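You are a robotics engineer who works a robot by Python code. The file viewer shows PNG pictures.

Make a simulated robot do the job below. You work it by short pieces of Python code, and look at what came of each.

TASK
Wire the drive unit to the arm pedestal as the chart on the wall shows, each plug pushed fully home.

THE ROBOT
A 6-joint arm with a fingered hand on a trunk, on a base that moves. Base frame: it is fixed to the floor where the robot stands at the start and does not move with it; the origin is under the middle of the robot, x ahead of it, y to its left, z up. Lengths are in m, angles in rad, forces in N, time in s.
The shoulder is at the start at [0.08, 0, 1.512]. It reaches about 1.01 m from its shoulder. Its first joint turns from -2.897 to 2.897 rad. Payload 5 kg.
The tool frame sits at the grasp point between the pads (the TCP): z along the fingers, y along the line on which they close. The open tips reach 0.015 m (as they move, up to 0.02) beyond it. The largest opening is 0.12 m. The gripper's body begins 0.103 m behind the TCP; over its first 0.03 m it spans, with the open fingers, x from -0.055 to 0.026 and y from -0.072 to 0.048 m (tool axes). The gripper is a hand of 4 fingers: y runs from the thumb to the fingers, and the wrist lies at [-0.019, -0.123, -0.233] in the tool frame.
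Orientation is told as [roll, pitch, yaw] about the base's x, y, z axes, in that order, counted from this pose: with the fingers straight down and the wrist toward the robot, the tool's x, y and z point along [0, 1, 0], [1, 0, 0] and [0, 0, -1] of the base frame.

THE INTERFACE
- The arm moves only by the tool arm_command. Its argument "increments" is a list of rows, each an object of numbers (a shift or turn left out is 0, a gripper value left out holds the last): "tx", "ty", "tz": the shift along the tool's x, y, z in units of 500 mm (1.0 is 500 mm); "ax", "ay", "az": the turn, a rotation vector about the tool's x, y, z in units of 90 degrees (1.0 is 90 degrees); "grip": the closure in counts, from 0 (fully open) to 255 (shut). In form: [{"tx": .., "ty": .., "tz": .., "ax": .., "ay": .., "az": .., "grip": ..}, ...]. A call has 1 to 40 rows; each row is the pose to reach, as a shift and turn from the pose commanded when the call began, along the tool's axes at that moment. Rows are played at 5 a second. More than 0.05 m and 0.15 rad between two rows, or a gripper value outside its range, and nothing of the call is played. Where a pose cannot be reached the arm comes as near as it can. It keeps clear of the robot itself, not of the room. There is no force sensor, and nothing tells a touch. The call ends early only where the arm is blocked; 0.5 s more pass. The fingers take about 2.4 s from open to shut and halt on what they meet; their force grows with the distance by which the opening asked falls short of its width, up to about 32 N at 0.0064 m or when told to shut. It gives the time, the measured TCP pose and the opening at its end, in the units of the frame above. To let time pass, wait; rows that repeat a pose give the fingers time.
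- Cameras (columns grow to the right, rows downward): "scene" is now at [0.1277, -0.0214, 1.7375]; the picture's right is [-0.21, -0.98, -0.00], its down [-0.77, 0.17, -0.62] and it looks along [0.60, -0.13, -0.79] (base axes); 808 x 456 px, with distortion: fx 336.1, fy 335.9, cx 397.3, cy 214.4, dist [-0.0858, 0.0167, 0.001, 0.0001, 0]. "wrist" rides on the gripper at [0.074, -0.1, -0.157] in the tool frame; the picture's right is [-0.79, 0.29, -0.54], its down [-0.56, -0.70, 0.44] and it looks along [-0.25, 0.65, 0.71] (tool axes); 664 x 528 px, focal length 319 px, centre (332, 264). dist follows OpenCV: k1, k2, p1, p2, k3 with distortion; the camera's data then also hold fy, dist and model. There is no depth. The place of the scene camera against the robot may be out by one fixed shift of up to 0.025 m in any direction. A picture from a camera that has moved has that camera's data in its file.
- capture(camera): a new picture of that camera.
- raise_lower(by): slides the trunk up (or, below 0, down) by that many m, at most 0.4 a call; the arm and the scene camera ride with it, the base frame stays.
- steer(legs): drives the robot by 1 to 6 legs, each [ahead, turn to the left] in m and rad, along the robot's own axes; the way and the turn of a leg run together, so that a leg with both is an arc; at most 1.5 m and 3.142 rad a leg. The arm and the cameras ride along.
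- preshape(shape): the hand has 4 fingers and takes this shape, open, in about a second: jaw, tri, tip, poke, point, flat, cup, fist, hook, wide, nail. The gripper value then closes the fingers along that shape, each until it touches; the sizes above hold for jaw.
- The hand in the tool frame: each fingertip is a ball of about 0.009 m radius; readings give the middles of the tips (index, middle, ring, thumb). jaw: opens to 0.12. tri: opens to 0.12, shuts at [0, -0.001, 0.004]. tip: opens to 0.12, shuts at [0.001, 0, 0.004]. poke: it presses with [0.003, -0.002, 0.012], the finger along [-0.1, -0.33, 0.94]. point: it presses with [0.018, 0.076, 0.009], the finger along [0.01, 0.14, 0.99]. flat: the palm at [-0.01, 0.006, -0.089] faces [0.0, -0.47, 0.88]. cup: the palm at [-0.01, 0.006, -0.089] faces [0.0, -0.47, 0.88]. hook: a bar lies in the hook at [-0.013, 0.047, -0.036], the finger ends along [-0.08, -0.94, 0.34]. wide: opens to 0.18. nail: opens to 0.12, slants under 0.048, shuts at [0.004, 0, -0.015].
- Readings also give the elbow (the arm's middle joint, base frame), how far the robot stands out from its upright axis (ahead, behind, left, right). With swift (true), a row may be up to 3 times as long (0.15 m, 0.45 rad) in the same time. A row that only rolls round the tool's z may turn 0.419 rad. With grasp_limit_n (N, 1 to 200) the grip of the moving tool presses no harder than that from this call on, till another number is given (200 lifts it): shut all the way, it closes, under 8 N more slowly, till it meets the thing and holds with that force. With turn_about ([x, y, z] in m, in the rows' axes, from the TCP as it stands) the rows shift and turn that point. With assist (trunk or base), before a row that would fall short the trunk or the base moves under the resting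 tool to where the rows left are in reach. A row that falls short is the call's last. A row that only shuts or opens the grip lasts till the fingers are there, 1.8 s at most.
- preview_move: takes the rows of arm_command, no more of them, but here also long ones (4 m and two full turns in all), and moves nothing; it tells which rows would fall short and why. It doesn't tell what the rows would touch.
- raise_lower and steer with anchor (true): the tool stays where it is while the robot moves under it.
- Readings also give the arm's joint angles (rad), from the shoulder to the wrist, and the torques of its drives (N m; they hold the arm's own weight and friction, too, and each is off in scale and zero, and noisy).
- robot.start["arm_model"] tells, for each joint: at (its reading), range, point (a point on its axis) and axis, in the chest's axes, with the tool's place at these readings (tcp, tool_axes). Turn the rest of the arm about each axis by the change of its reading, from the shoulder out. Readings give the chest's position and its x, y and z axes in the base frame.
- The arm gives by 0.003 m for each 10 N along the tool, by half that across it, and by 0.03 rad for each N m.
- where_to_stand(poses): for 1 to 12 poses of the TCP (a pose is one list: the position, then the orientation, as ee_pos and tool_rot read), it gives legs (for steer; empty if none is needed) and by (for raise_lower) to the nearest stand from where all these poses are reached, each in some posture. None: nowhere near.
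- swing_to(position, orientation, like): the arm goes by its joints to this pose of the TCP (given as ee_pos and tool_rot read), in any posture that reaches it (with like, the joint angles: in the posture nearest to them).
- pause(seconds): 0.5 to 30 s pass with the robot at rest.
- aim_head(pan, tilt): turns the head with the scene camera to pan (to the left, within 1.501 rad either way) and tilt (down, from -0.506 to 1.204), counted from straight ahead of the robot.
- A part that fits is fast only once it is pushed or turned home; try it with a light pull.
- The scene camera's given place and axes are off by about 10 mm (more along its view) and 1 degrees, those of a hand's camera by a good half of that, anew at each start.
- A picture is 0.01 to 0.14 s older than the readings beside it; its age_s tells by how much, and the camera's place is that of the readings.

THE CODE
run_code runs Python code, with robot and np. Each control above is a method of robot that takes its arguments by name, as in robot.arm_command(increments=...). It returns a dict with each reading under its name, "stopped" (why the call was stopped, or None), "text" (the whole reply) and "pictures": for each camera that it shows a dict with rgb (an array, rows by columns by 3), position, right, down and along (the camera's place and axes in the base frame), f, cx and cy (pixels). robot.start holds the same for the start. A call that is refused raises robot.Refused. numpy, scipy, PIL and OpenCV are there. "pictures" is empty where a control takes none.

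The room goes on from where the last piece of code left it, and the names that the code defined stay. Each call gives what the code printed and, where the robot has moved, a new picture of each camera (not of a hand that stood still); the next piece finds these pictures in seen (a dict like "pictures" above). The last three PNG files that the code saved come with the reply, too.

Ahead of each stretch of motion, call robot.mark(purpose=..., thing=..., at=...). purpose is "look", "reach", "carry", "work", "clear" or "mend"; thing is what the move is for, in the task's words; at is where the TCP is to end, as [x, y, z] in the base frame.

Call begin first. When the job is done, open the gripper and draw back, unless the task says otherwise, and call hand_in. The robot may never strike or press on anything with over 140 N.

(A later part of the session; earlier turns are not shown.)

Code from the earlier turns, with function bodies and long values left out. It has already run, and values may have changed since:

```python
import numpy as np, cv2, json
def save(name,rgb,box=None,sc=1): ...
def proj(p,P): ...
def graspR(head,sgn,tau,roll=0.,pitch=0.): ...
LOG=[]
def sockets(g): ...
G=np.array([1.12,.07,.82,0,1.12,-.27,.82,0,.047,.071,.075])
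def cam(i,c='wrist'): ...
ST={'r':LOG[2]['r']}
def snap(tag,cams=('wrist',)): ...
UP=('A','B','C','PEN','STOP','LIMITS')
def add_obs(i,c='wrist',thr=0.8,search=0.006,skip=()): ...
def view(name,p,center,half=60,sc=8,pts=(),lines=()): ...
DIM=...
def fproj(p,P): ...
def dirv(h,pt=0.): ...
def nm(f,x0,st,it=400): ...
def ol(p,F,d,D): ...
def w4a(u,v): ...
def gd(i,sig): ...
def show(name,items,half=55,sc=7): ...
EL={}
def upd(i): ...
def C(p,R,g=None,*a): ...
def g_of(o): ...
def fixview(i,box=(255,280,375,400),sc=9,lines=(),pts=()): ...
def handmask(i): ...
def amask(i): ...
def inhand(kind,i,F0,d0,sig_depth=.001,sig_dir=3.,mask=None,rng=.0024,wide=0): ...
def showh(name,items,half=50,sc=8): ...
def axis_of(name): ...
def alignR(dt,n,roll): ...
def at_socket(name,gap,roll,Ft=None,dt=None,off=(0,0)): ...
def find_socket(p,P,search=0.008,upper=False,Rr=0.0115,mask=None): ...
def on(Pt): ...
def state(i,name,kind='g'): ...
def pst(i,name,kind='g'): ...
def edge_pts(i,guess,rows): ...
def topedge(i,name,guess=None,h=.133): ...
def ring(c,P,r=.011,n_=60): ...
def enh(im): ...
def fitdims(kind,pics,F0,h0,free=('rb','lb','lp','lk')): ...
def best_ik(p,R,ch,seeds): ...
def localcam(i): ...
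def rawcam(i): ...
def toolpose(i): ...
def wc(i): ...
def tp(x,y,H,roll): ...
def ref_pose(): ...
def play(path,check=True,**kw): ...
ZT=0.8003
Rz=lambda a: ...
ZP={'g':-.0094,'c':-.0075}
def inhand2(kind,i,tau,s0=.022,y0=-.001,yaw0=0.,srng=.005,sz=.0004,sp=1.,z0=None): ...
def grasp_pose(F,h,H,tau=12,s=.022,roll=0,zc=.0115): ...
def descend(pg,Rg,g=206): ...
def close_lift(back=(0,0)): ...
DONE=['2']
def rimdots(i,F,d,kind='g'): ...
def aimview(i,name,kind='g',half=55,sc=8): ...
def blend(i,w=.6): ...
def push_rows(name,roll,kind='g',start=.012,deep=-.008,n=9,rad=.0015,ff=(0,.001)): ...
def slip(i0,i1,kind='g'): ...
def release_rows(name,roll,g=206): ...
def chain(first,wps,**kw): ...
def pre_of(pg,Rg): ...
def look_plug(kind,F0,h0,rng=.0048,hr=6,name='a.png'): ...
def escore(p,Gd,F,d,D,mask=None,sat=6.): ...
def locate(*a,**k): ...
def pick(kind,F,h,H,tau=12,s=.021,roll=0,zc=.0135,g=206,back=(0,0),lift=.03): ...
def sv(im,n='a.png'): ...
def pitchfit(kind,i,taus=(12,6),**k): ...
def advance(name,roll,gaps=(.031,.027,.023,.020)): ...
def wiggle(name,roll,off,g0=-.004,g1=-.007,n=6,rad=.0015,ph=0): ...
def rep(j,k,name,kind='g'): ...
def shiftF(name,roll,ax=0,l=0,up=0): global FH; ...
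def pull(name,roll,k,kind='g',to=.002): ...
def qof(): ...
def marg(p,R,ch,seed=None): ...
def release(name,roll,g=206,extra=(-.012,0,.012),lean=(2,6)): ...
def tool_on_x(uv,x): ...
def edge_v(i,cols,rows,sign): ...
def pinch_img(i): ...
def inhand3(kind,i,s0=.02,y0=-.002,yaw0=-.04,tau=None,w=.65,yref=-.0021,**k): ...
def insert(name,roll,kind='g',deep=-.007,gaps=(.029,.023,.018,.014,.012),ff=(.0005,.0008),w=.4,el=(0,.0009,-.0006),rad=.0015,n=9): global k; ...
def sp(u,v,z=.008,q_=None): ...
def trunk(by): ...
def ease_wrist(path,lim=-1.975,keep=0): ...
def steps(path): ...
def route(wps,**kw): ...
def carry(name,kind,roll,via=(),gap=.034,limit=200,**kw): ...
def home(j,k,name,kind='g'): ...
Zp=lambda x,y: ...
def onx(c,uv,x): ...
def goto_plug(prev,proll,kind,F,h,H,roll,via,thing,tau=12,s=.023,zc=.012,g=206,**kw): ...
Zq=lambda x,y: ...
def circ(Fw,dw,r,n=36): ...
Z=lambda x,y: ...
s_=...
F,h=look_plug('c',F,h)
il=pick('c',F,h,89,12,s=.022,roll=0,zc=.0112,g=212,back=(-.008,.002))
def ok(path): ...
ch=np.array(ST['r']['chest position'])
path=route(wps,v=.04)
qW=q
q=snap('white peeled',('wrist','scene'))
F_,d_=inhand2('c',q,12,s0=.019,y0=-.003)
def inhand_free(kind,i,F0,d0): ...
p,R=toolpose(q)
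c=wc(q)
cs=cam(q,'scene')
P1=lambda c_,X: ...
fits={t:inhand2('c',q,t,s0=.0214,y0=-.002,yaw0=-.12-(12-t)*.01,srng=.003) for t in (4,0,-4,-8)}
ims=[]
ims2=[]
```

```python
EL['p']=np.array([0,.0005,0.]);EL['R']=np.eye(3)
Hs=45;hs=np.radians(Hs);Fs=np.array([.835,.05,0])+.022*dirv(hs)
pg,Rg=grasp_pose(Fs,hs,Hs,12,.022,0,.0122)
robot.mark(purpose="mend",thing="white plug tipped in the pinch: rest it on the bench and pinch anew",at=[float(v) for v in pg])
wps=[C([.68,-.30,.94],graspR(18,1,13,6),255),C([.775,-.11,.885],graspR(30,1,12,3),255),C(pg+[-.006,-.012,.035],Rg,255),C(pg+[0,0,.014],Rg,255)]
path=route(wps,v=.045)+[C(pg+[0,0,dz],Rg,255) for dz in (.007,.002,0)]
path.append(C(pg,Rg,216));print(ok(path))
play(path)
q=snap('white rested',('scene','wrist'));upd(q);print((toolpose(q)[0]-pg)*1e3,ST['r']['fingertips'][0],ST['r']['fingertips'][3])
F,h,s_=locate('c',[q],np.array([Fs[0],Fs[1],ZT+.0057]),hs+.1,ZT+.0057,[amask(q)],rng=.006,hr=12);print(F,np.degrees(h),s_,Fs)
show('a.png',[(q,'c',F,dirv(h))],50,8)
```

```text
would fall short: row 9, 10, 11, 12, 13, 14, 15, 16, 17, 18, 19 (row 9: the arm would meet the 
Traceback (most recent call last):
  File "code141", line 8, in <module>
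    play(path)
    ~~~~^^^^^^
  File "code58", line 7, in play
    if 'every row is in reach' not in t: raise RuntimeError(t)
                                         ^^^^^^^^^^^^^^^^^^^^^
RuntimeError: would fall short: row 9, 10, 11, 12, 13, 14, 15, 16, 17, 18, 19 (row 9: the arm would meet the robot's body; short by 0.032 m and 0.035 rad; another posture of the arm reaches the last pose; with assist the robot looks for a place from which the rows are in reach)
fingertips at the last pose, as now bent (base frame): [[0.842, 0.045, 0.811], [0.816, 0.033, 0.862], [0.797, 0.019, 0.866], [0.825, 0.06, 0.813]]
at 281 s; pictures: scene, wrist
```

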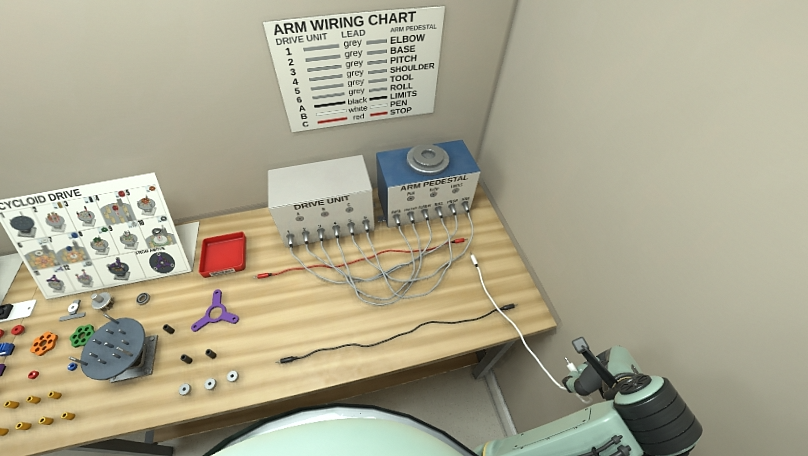

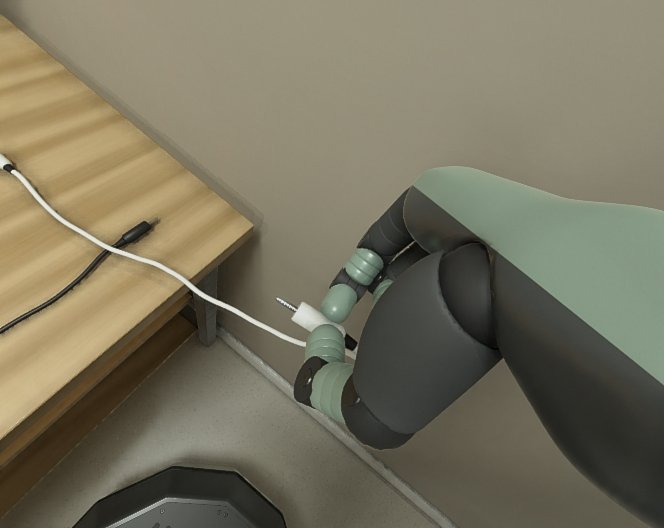

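```python
q=snap('white settled',('scene','wrist'));p,R=toolpose(q);c=wc(q);cs=cam(q,'scene')
fits={t:inhand2('c',q,t,s0=.019,y0=-.002,yaw0=.05-(12-t)*.01,srng=.003) for t in (22,16,10,4)}
ims=[];ims2=[]
for t in fits:
    Fw,dw=p+R@fits[t][0],R@fits[t][1];ims.append(view(None,c,fproj(c,(Fw-.010*dw)[None])[0],48,6,lines=[ol(c,Fw,dw,DIM['c']),fproj(c,circ(Fw,dw,.0057))]))
sv(np.vstack([np.hstack(ims[:2]),np.hstack(ims[2:])]));print(pinch_img(q))
```

```text
in hand: s 20.0 y -3.4 yaw 11.1 dz 0.0 dpitch -0.3 score 38.4
in hand: s 20.2 y -3.4 yaw 7.4 dz 0.0 dpitch -0.1 score 39.2
in hand: s 19.7 y -3.4 yaw 4.0 dz 0.1 dpitch -0.1 score 37.1
in hand: s 19.7 y -3.4 yaw 0.2 dz 0.0 dpitch 0.0 score 37.4
(324.35772705078125, 283.5341796875)
at 281 s; pictures: a.png
```

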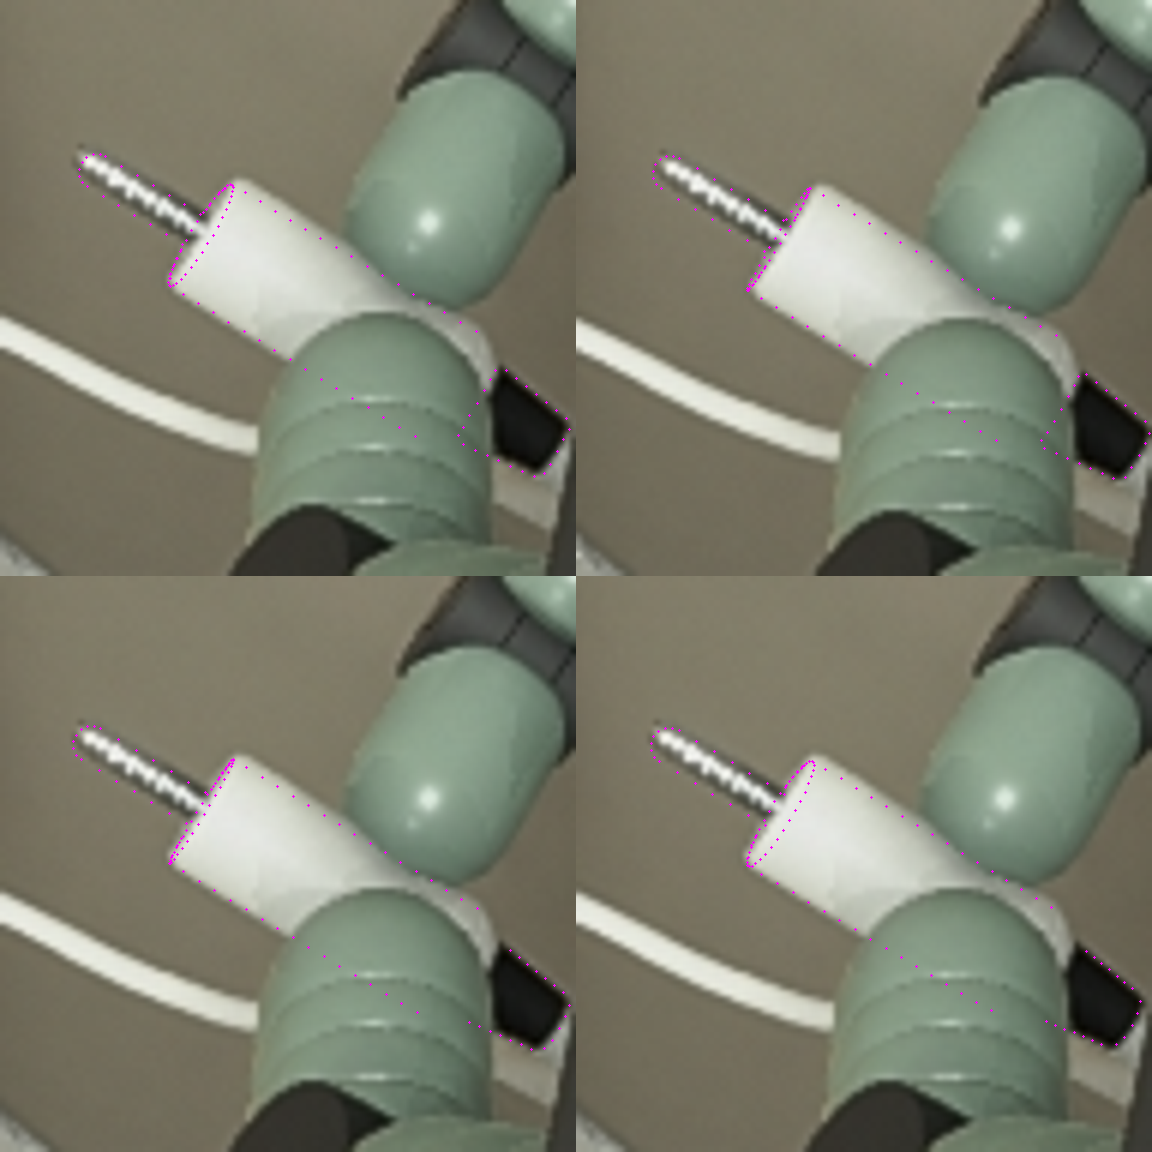

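```python
FH,dH=inhand2('c',qW,12,s0=.019,y0=-.003);FH=FH+.001*dH
name,roll='B',10
pe,Re=at_socket(name,.038,roll);print(pe,marg(*at_socket(name,-.007,roll),ch)[0].round(2))
via=[([.66,-.30,.95],graspR(26,1,11,17)),([.775,-.11,.925],graspR(36,1,10,22)),([.91,.0,.93],graspR(18,1,12,15)),(pe+[-.03,-.002,.008],graspR(3,1,12,10))]
print(ok(route([C(a,b,255) for a,b in via]+[C(pe,Re,255)])))
i=carry(name,'c',roll,via=via,gap=.038,v=.044)
q=snap('scene',('scene','wrist'));save('c.png',LOG[q]['scene']['rgb'],(290,170,630,400),4)
def showfits(i,taus,s0=.0195,y0=-.003,yaw12=0.,kind='c',name='a.png'):
    p,R=toolpose(i);c=wc(i);fits={t:inhand2(kind,i,t,s0=s0,y0=y0,yaw0=yaw12-(12-t)*.01,srng=.003) for t in taus};ims=[]
    for t in fits:
        Fw,dw=p+R@fits[t][0],R@fits[t][1];ims.append(view(None,c,fproj(c,(Fw-.008*dw)[None])[0],44,7,lines=[ol(c,Fw,dw,DIM[kind]),fproj(c,circ(Fw,dw,DIM[kind]['rb']))]))
    sv(np.vstack([np.hstack(ims[:2]),np.hstack(ims[2:])]),name);return fits
fits=showfits(i,(16,12,8,4));print(pinch_img(i))
```

```text
in hand: s 18.4 y -2.4 yaw -1.6 dz 0.0 dpitch 0.0 score 34.4
[1.0233 0.0256 0.9154] [-0.18  0.58  0.    1.27 -0.5  -1.74  1.73]
ok
t 285.2 n 19 pos [1.0218 0.0252 0.9157] err mm [-1.5  0.1  0.3] rot err [-0.003  0.005 -0.002] open 0.0004 tq [0.7, 14.25, -2.01, 4.75, -1.09, 0.48, 0.24]
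{'A': 0.85, 'B': 0.85}
local [ 0.2966  0.0708 -0.7098 -0.1849  0.1525  0.289 ] [0.0054, 0.0082, -0.0139] [0.004, -0.0136, -0.0159]
in hand: s 20.2 y -2.8 yaw 5.2 dz 0.0 dpitch 0.1 score 38.3
in hand: s 19.9 y -2.8 yaw 3.8 dz 0.0 dpitch 0.7 score 38.0
in hand: s 19.5 y -2.7 yaw 0.9 dz 0.1 dpitch -0.2 score 36.9
in hand: s 19.4 y -2.8 yaw -1.5 dz 0.0 dpitch -0.1 score 37.8
(323.32281494140625, 279.5946044921875)
at 285 s; pictures: scene, wrist, c.png, a.png
```

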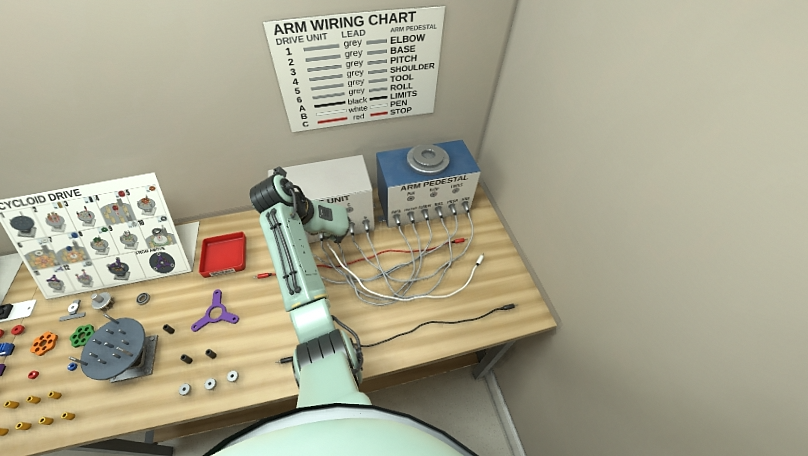

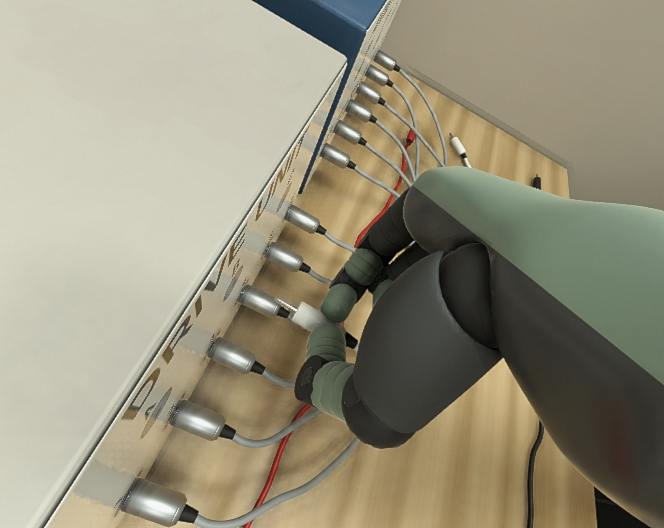

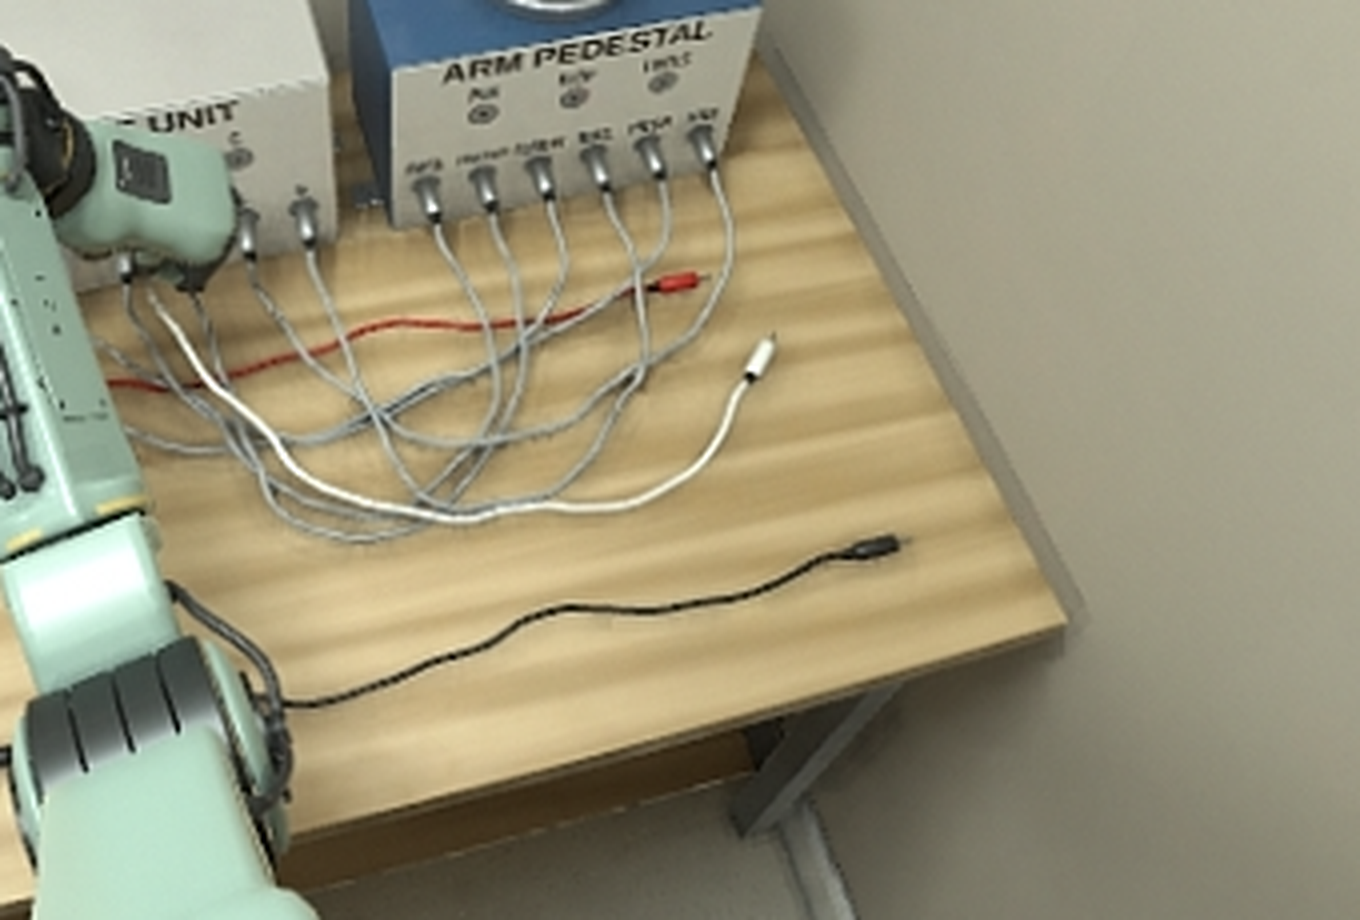

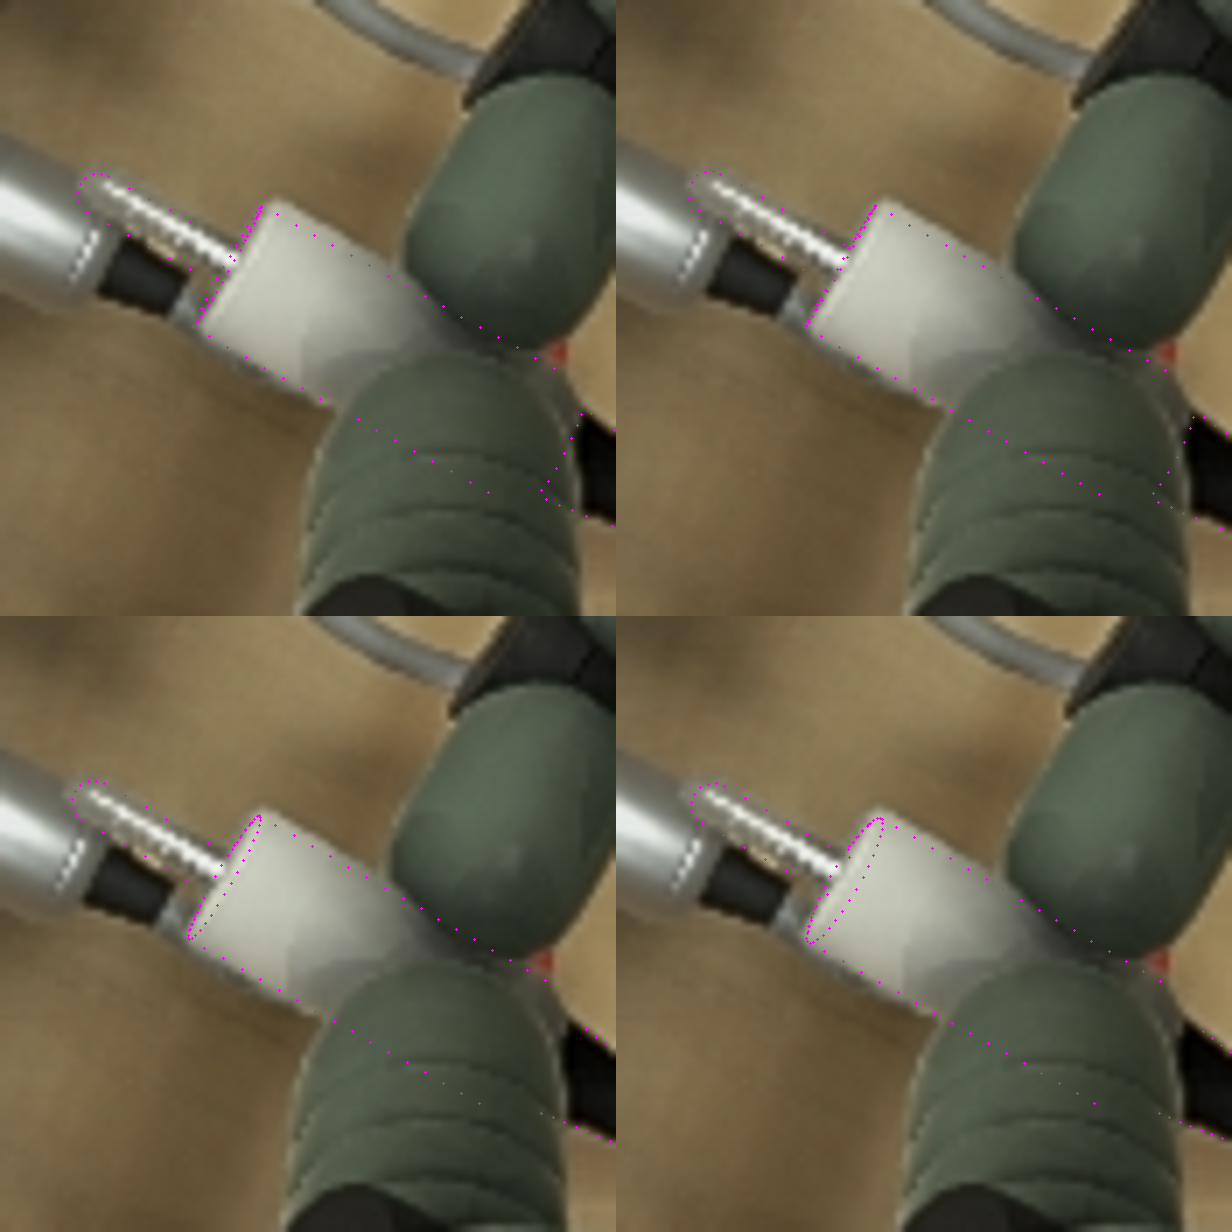

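```python
FH,dH=inhand2('c',i,13,s0=.020,y0=-.0028,yaw0=.06,srng=.002);pst(i,name,'c');sv(aimview(i,name,'c'),'b.png')
robot.mark(purpose="work",thing="push the plug into socket "+name,at=[float(v) for v in at_socket(name,0,roll)[0]])
EL['p']=.35*EL['p']+.65*np.array([-.0003,.0008,-.0005])
play(advance(name,roll,(.033,.027,.022,.019,.0175)));k=snap('at '+name);add_obs(k,thr=.84,skip=DONE);localcam(k);pst(k,name,'c');blend(k,.5)
sv(aimview(k,name,'c'))
```

```text
in hand: s 19.9 y -2.8 yaw 3.8 dz 0.0 dpitch -0.0 score 38.3
{'gap': 38.5, 'left': -2.1, 'up': 0.0, 'yaw': -5.1, 'pitch': -2.2} chest [0.3401, -0.0001, 1.4205]
t 286.6 n 5 pos [1.0446 0.0256 0.9136] err mm [ 0.4  1.3 -1.6] rot err [ 0.001 -0.001 -0.003] open 0.0004 tq [0.85, 14.78, -2.29, 5.07, -1.18, 0.53, 0.32]
{'gap': 16.8, 'left': -0.3, 'up': -0.6, 'yaw': -0.3, 'pitch': 0.3} chest [0.3396, -0.0, 1.4205]
at 287 s; pictures: scene, wrist, b.png, a.png
```

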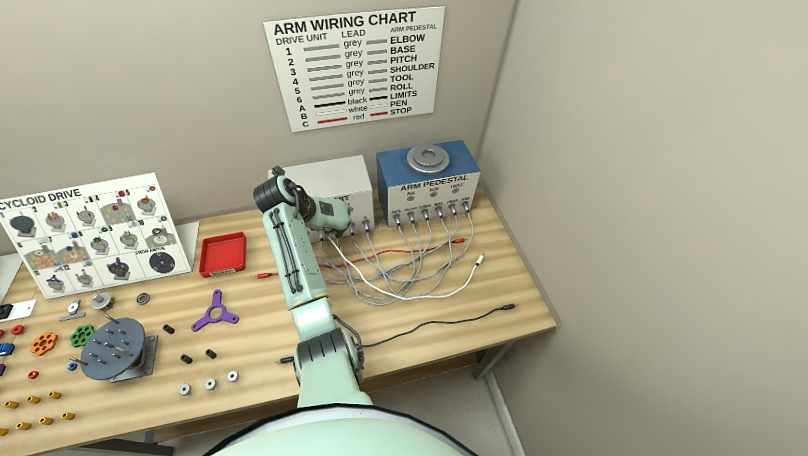

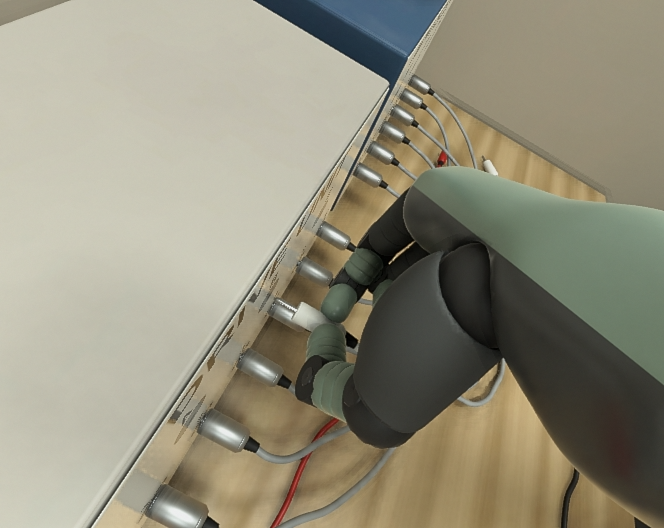

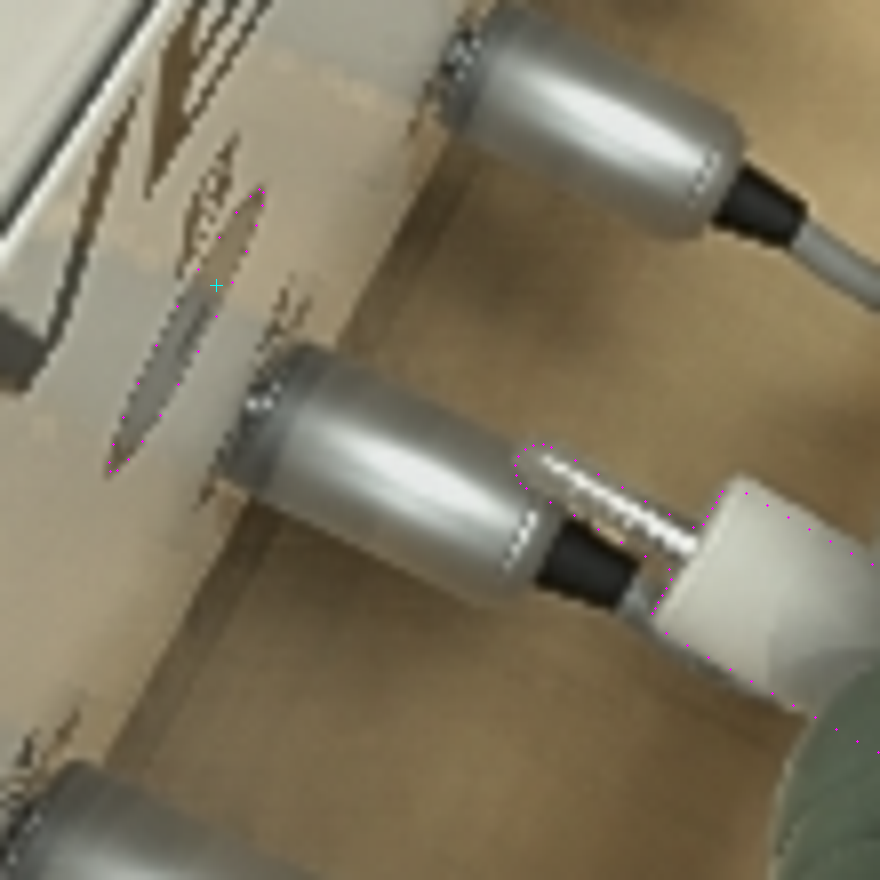

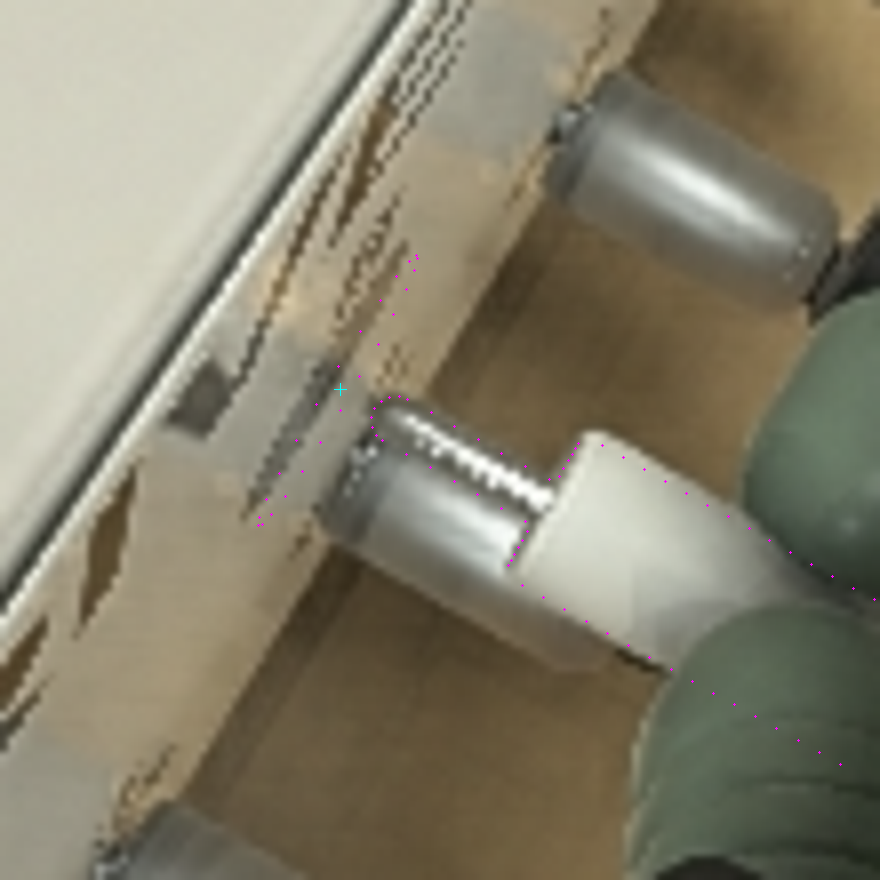

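```python
play([C(*at_socket(name,g_,roll),255) for g_ in (.0145,.012,.0095,.0075)])
j=snap('entered '+name);rep(j,k,name,'c');sv(aimview(j,name,'c'))
```

```text
t 287.7 n 4 pos [1.0496 0.0234 0.9149] err mm [-4.2 -1.1 -0.7] rot err [ 0.001  0.001 -0.005] open 0.0 tq [0.12, 17.69, -1.88, 6.11, -0.56, 4.01, 0.5]
{'gap': 12.3, 'left': -2.3, 'up': -0.2, 'yaw': -0.5, 'pitch': 0.3} tips moved [[-1.1, 0.4, -0.8], [-2.0, 0.1, 0.1]] dJ6 3.48
at 288 s; pictures: scene, wrist, a.png
```

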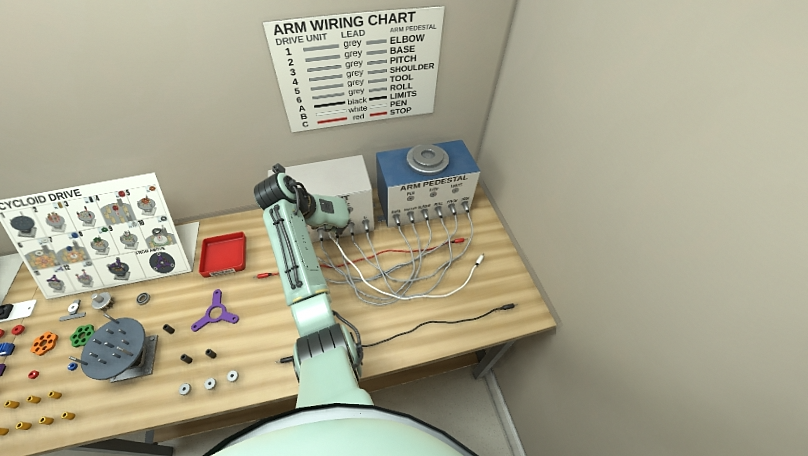

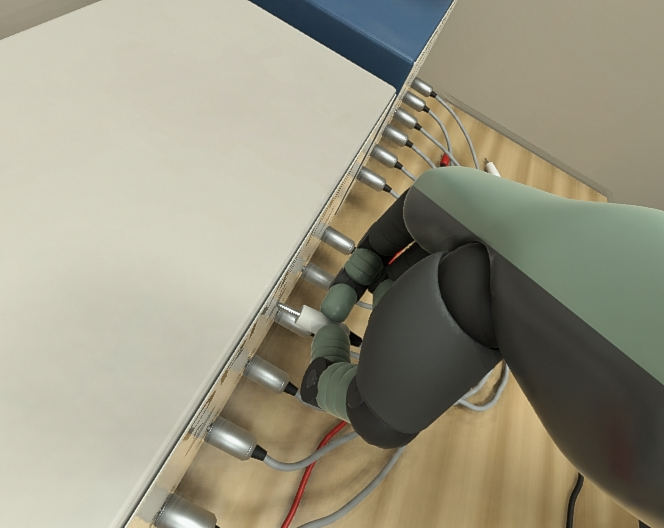

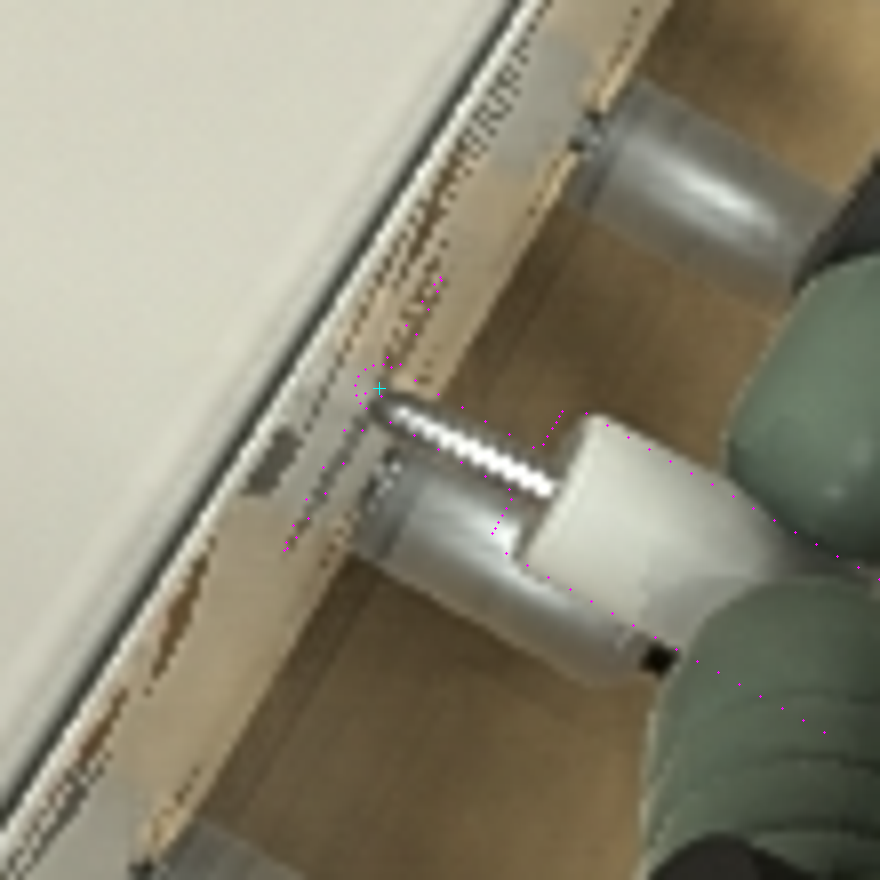

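```python
qS=[q_ for q_ in range(len(LOG)) if LOG[q_]['tag']=='white settled'][0]
def rect(i,F,d,a=(-.042,.018),b=(-.009,.009),px=.00005):
    p,R=toolpose(i);c=wc(i);Fw=p+R@F;dw=R@d;v=Fw-c['position'];v/=np.linalg.norm(v);n=np.cross(dw,v);n/=np.linalg.norm(n);e=np.cross(v,n);e*=np.sign(e@dw)
    A,B=np.meshgrid(np.arange(a[1],a[0],-px),np.arange(b[0],b[1],px));uv=fproj(c,Fw+A.reshape(-1,1)*e+B.reshape(-1,1)*n).astype(np.float32)
    return cv2.remap(np.asarray(LOG[i]['wrist']['rgb']).astype(np.uint8),uv[:,0].reshape(A.shape),uv[:,1].reshape(A.shape),cv2.INTER_CUBIC),float(dw@v)
ims=[]
for q_,y12 in ((il,-.05),(qW,-.03),(qS,.09),(i,.06),(k,.06),(j,.03)):
    F_,d_=inhand2('c',q_,12,s0=.019,y0=-.003,yaw0=y12,srng=.003);im,dv=rect(q_,F_,d_,a=(-.014,.018),b=(-.008,.008));print(LOG[q_]['tag'],round(dv,3));im[:,360]=(255,0,255);ims.append(im)
sv(np.vstack([np.hstack(ims[0:2]),np.hstack(ims[2:4]),np.hstack(ims[4:6])]))
```

```text
in hand: s 18.6 y -3.0 yaw -2.7 dz 0.0 dpitch 0.1 score 38.5
lifted -0.096
in hand: s 18.4 y -2.4 yaw -1.6 dz 0.0 dpitch 0.0 score 34.4
white out -0.087
in hand: s 19.8 y -3.4 yaw 5.3 dz 0.1 dpitch -0.0 score 39.2
white settled -0.019
in hand: s 19.9 y -2.8 yaw 3.8 dz 0.0 dpitch 0.7 score 38.0
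pre B -0.02
in hand: s 20.3 y -2.9 yaw 3.4 dz 0.1 dpitch 0.8 score 41.1
at B -0.02
in hand: s 17.0 y -1.8 yaw 0.6 dz 0.1 dpitch -0.0 score 34.5
entered B -0.075
at 288 s; pictures: a.png
```

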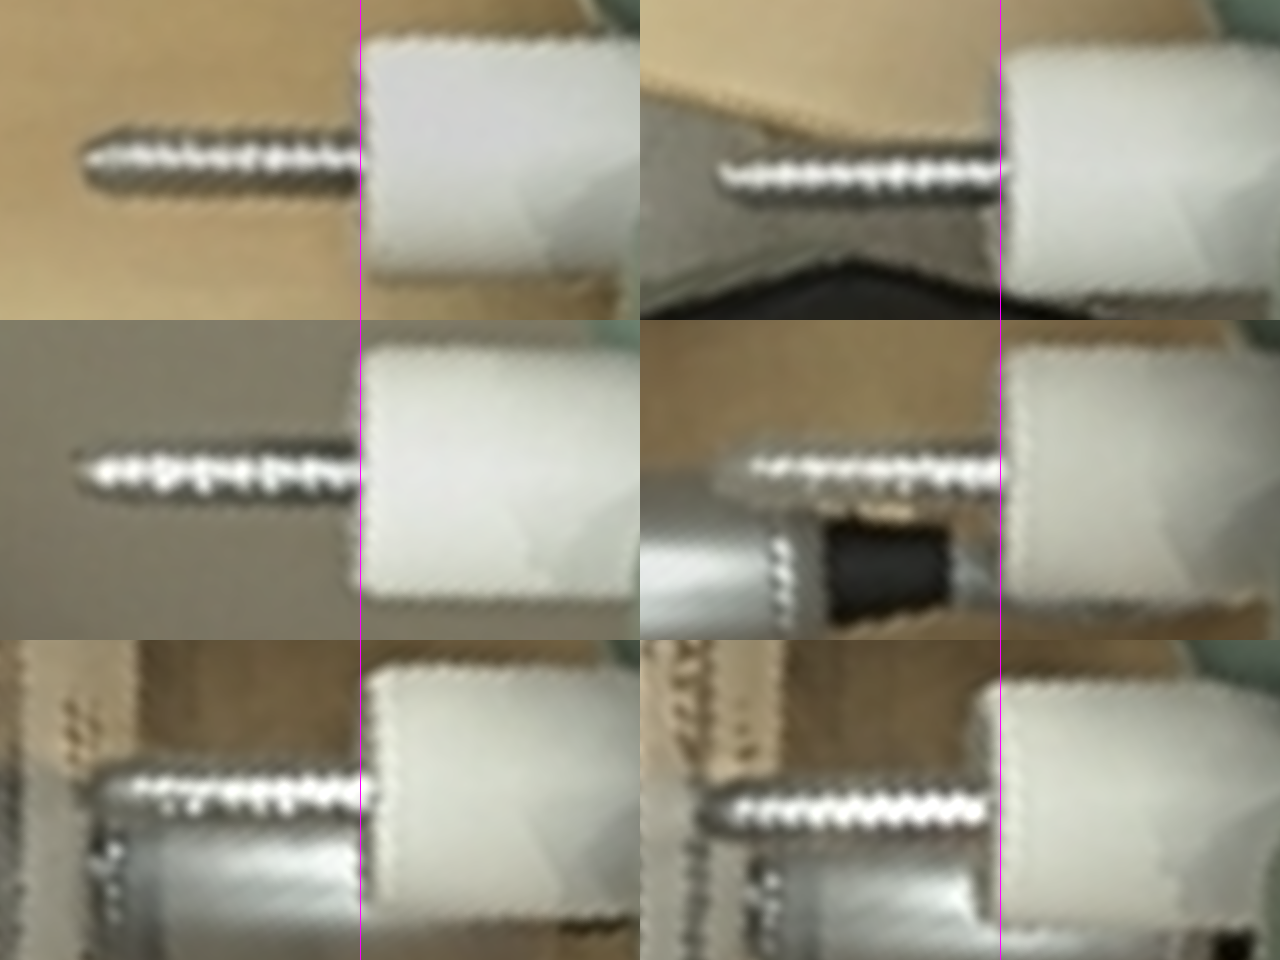

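```python
robot.mark(purpose="mend",thing="re-aim the white pin at socket B",at=[float(v) for v in at_socket(name,.016,roll)[0]])
ZP['c']=-.0105
FH,dH=inhand2('c',k,11.5,s0=.0207,y0=-.0038,yaw0=.05,srng=.002);pst(k,name,'c')
play([C(*at_socket(name,g_,roll),255) for g_ in (.014,.0175,.0165)])
k=snap('at '+name);pst(k,name,'c')
F_,d_=inhand2('c',k,11.5,s0=.020,y0=-.003,yaw0=.03,srng=.003)
def socket_px(i,name):
    u,sc=find_socket(wc(i),sockets(G)[name],.004,name in UP);return u,sc,fproj(wc(i),sockets(G)[name][None])[0]
print(socket_px(k,name))
Fo,do=FH,dH;FH,dH=F_,d_;pst(k,name,'c');sv(aimview(k,name,'c'));sv(rect(k,FH,dH,a=(-.014,.026),b=(-.014,.014),px=.00004)[0],'b.png')
```

```text
in hand: s 20.7 y -3.5 yaw 2.0 dz 0.1 dpitch -0.0 score 39.5
{'gap': 16.4, 'left': 1.1, 'up': 2.0, 'yaw': 1.3, 'pitch': 2.1} chest [0.3396, -0.0, 1.4205]
t 289.2 n 3 pos [1.0436 0.025  0.913 ] err mm [-0.4  1.  -1.1] rot err [-0.002  0.005  0.   ] open 0.0 tq [0.61, 15.01, -1.7, 4.75, -1.19, 0.35, 0.2]
{'gap': 17.4, 'left': -0.3, 'up': -0.3, 'yaw': -0.1, 'pitch': 0.0} chest [0.3402, 0.0007, 1.4206]
in hand: s 16.8 y -3.3 yaw -4.0 dz 0.1 dpitch 0.0 score 33.4
(None, 0, array([267.6979, 295.9593]))
{'gap': 21.4, 'left': 2.6, 'up': 0.2, 'yaw': 5.8, 'pitch': 1.0} chest [0.3402, 0.0007, 1.4206]
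at 289 s; pictures: scene, wrist, a.png, b.png
```

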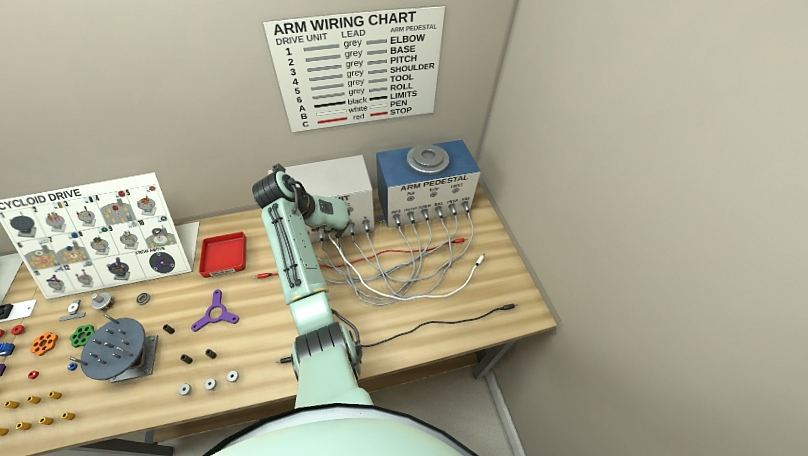

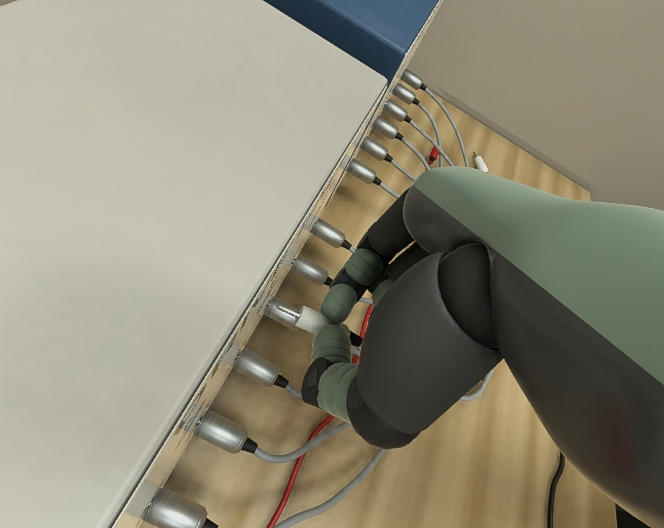

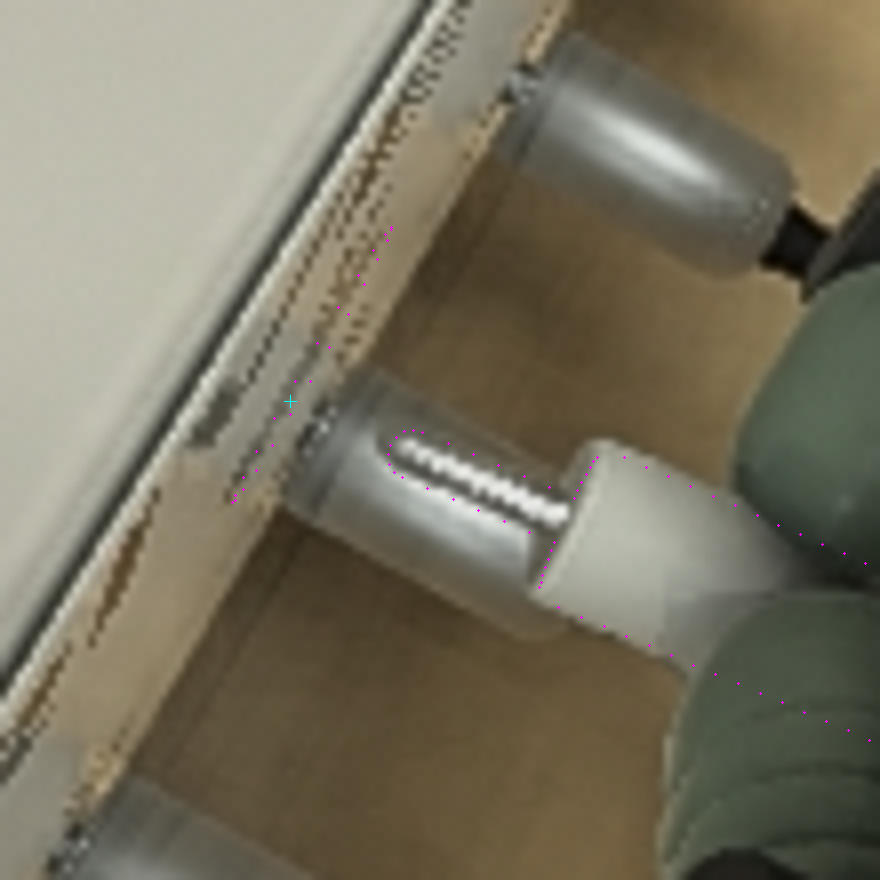

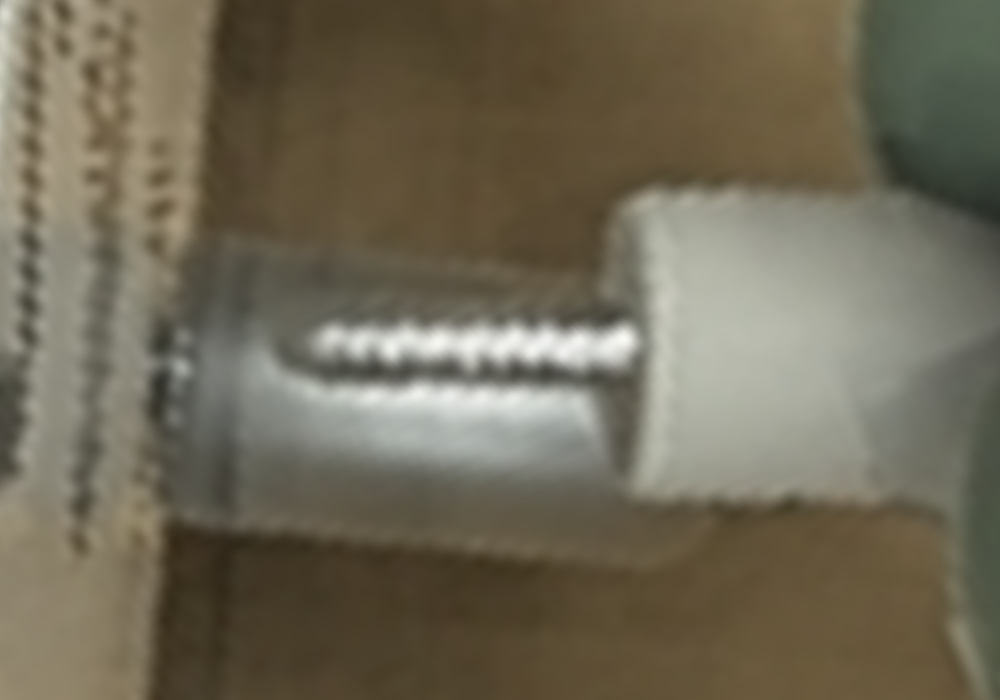

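```python
def refit(i,F,d,da,db,slope,dv,z0):
    """correct a fit from the rectified picture: shift da along, db across (m), slope of the axis in it, tilt dv to the line of sight"""
    p,R=toolpose(i);c=wc(i);o=R.T@(c['position']-p);v=F-o;v/=np.linalg.norm(v);n=np.cross(d,v);n/=np.linalg.norm(n);e=np.cross(v,n);e*=np.sign(e@d)
    F2=F+da*e+db*n;v2=F2-o;v2/=np.linalg.norm(v2);e2=e+slope*n;e2-=v2*(e2@v2);e2/=np.linalg.norm(e2);d2=np.sqrt(1-dv*dv)*e2+dv*v2
    A=np.array([[v2[0],-d2[0]],[v2[2],-d2[2]]]);t,s_=np.linalg.solve(A,[.004-o[0],z0-o[2]]);F2=o+t*v2
    print('s %.1f y %.1f tau %.1f yaw %.1f'%(s_*1e3,(F2-s_*d2)[1]*1e3,np.degrees(np.arctan2(d2[2],d2[0])),np.degrees(np.arcsin(d2[1]))));return F2,d2
DIM['c']['rb']=.006;ZP['c']=-.011
FH,dH=refit(k,FH,dH,.00124,-.00026,.02,-.19,ZP['c']);pst(k,name,'c');print(pinch_img(k),ST['r']['fingertips'])
blend(k,.5)
play(advance(name,roll,(.0205,.019,.0175,.0165)))
k=snap('at '+name);pst(k,name,'c');sv(aimview(k,name,'c'));sv(rect(k,FH,dH,a=(-.014,.026),b=(-.014,.014),px=.00004)[0],'b.png')
```

```text
s 18.4 y -2.9 tau 8.6 yaw -7.0
{'gap': 20.0, 'left': 3.7, 'up': 2.5, 'yaw': 8.3, 'pitch': 4.3} chest [0.3402, 0.0007, 1.4206]
(324.6361999511719, 280.8255615234375) [[0.0051, 0.0076, -0.0136], [-0.0111, -0.0018, -0.0701], [-0.0329, -0.0056, -0.0783], [0.0013, -0.0125, -0.0165]]
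t 290.4 n 4 pos [1.0469 0.0261 0.9144] err mm [1.1 0.6 0.4] rot err [-0.002 -0.     0.001] open 0.0003 tq [1.15, 16.05, -1.57, 5.2, -1.06, 0.1, 0.22]
{'gap': 15.3, 'left': -0.7, 'up': 0.9, 'yaw': -0.2, 'pitch': 0.3} chest [0.3398, 0.0006, 1.4206]
at 290 s; pictures: scene, wrist, a.png, b.png
```

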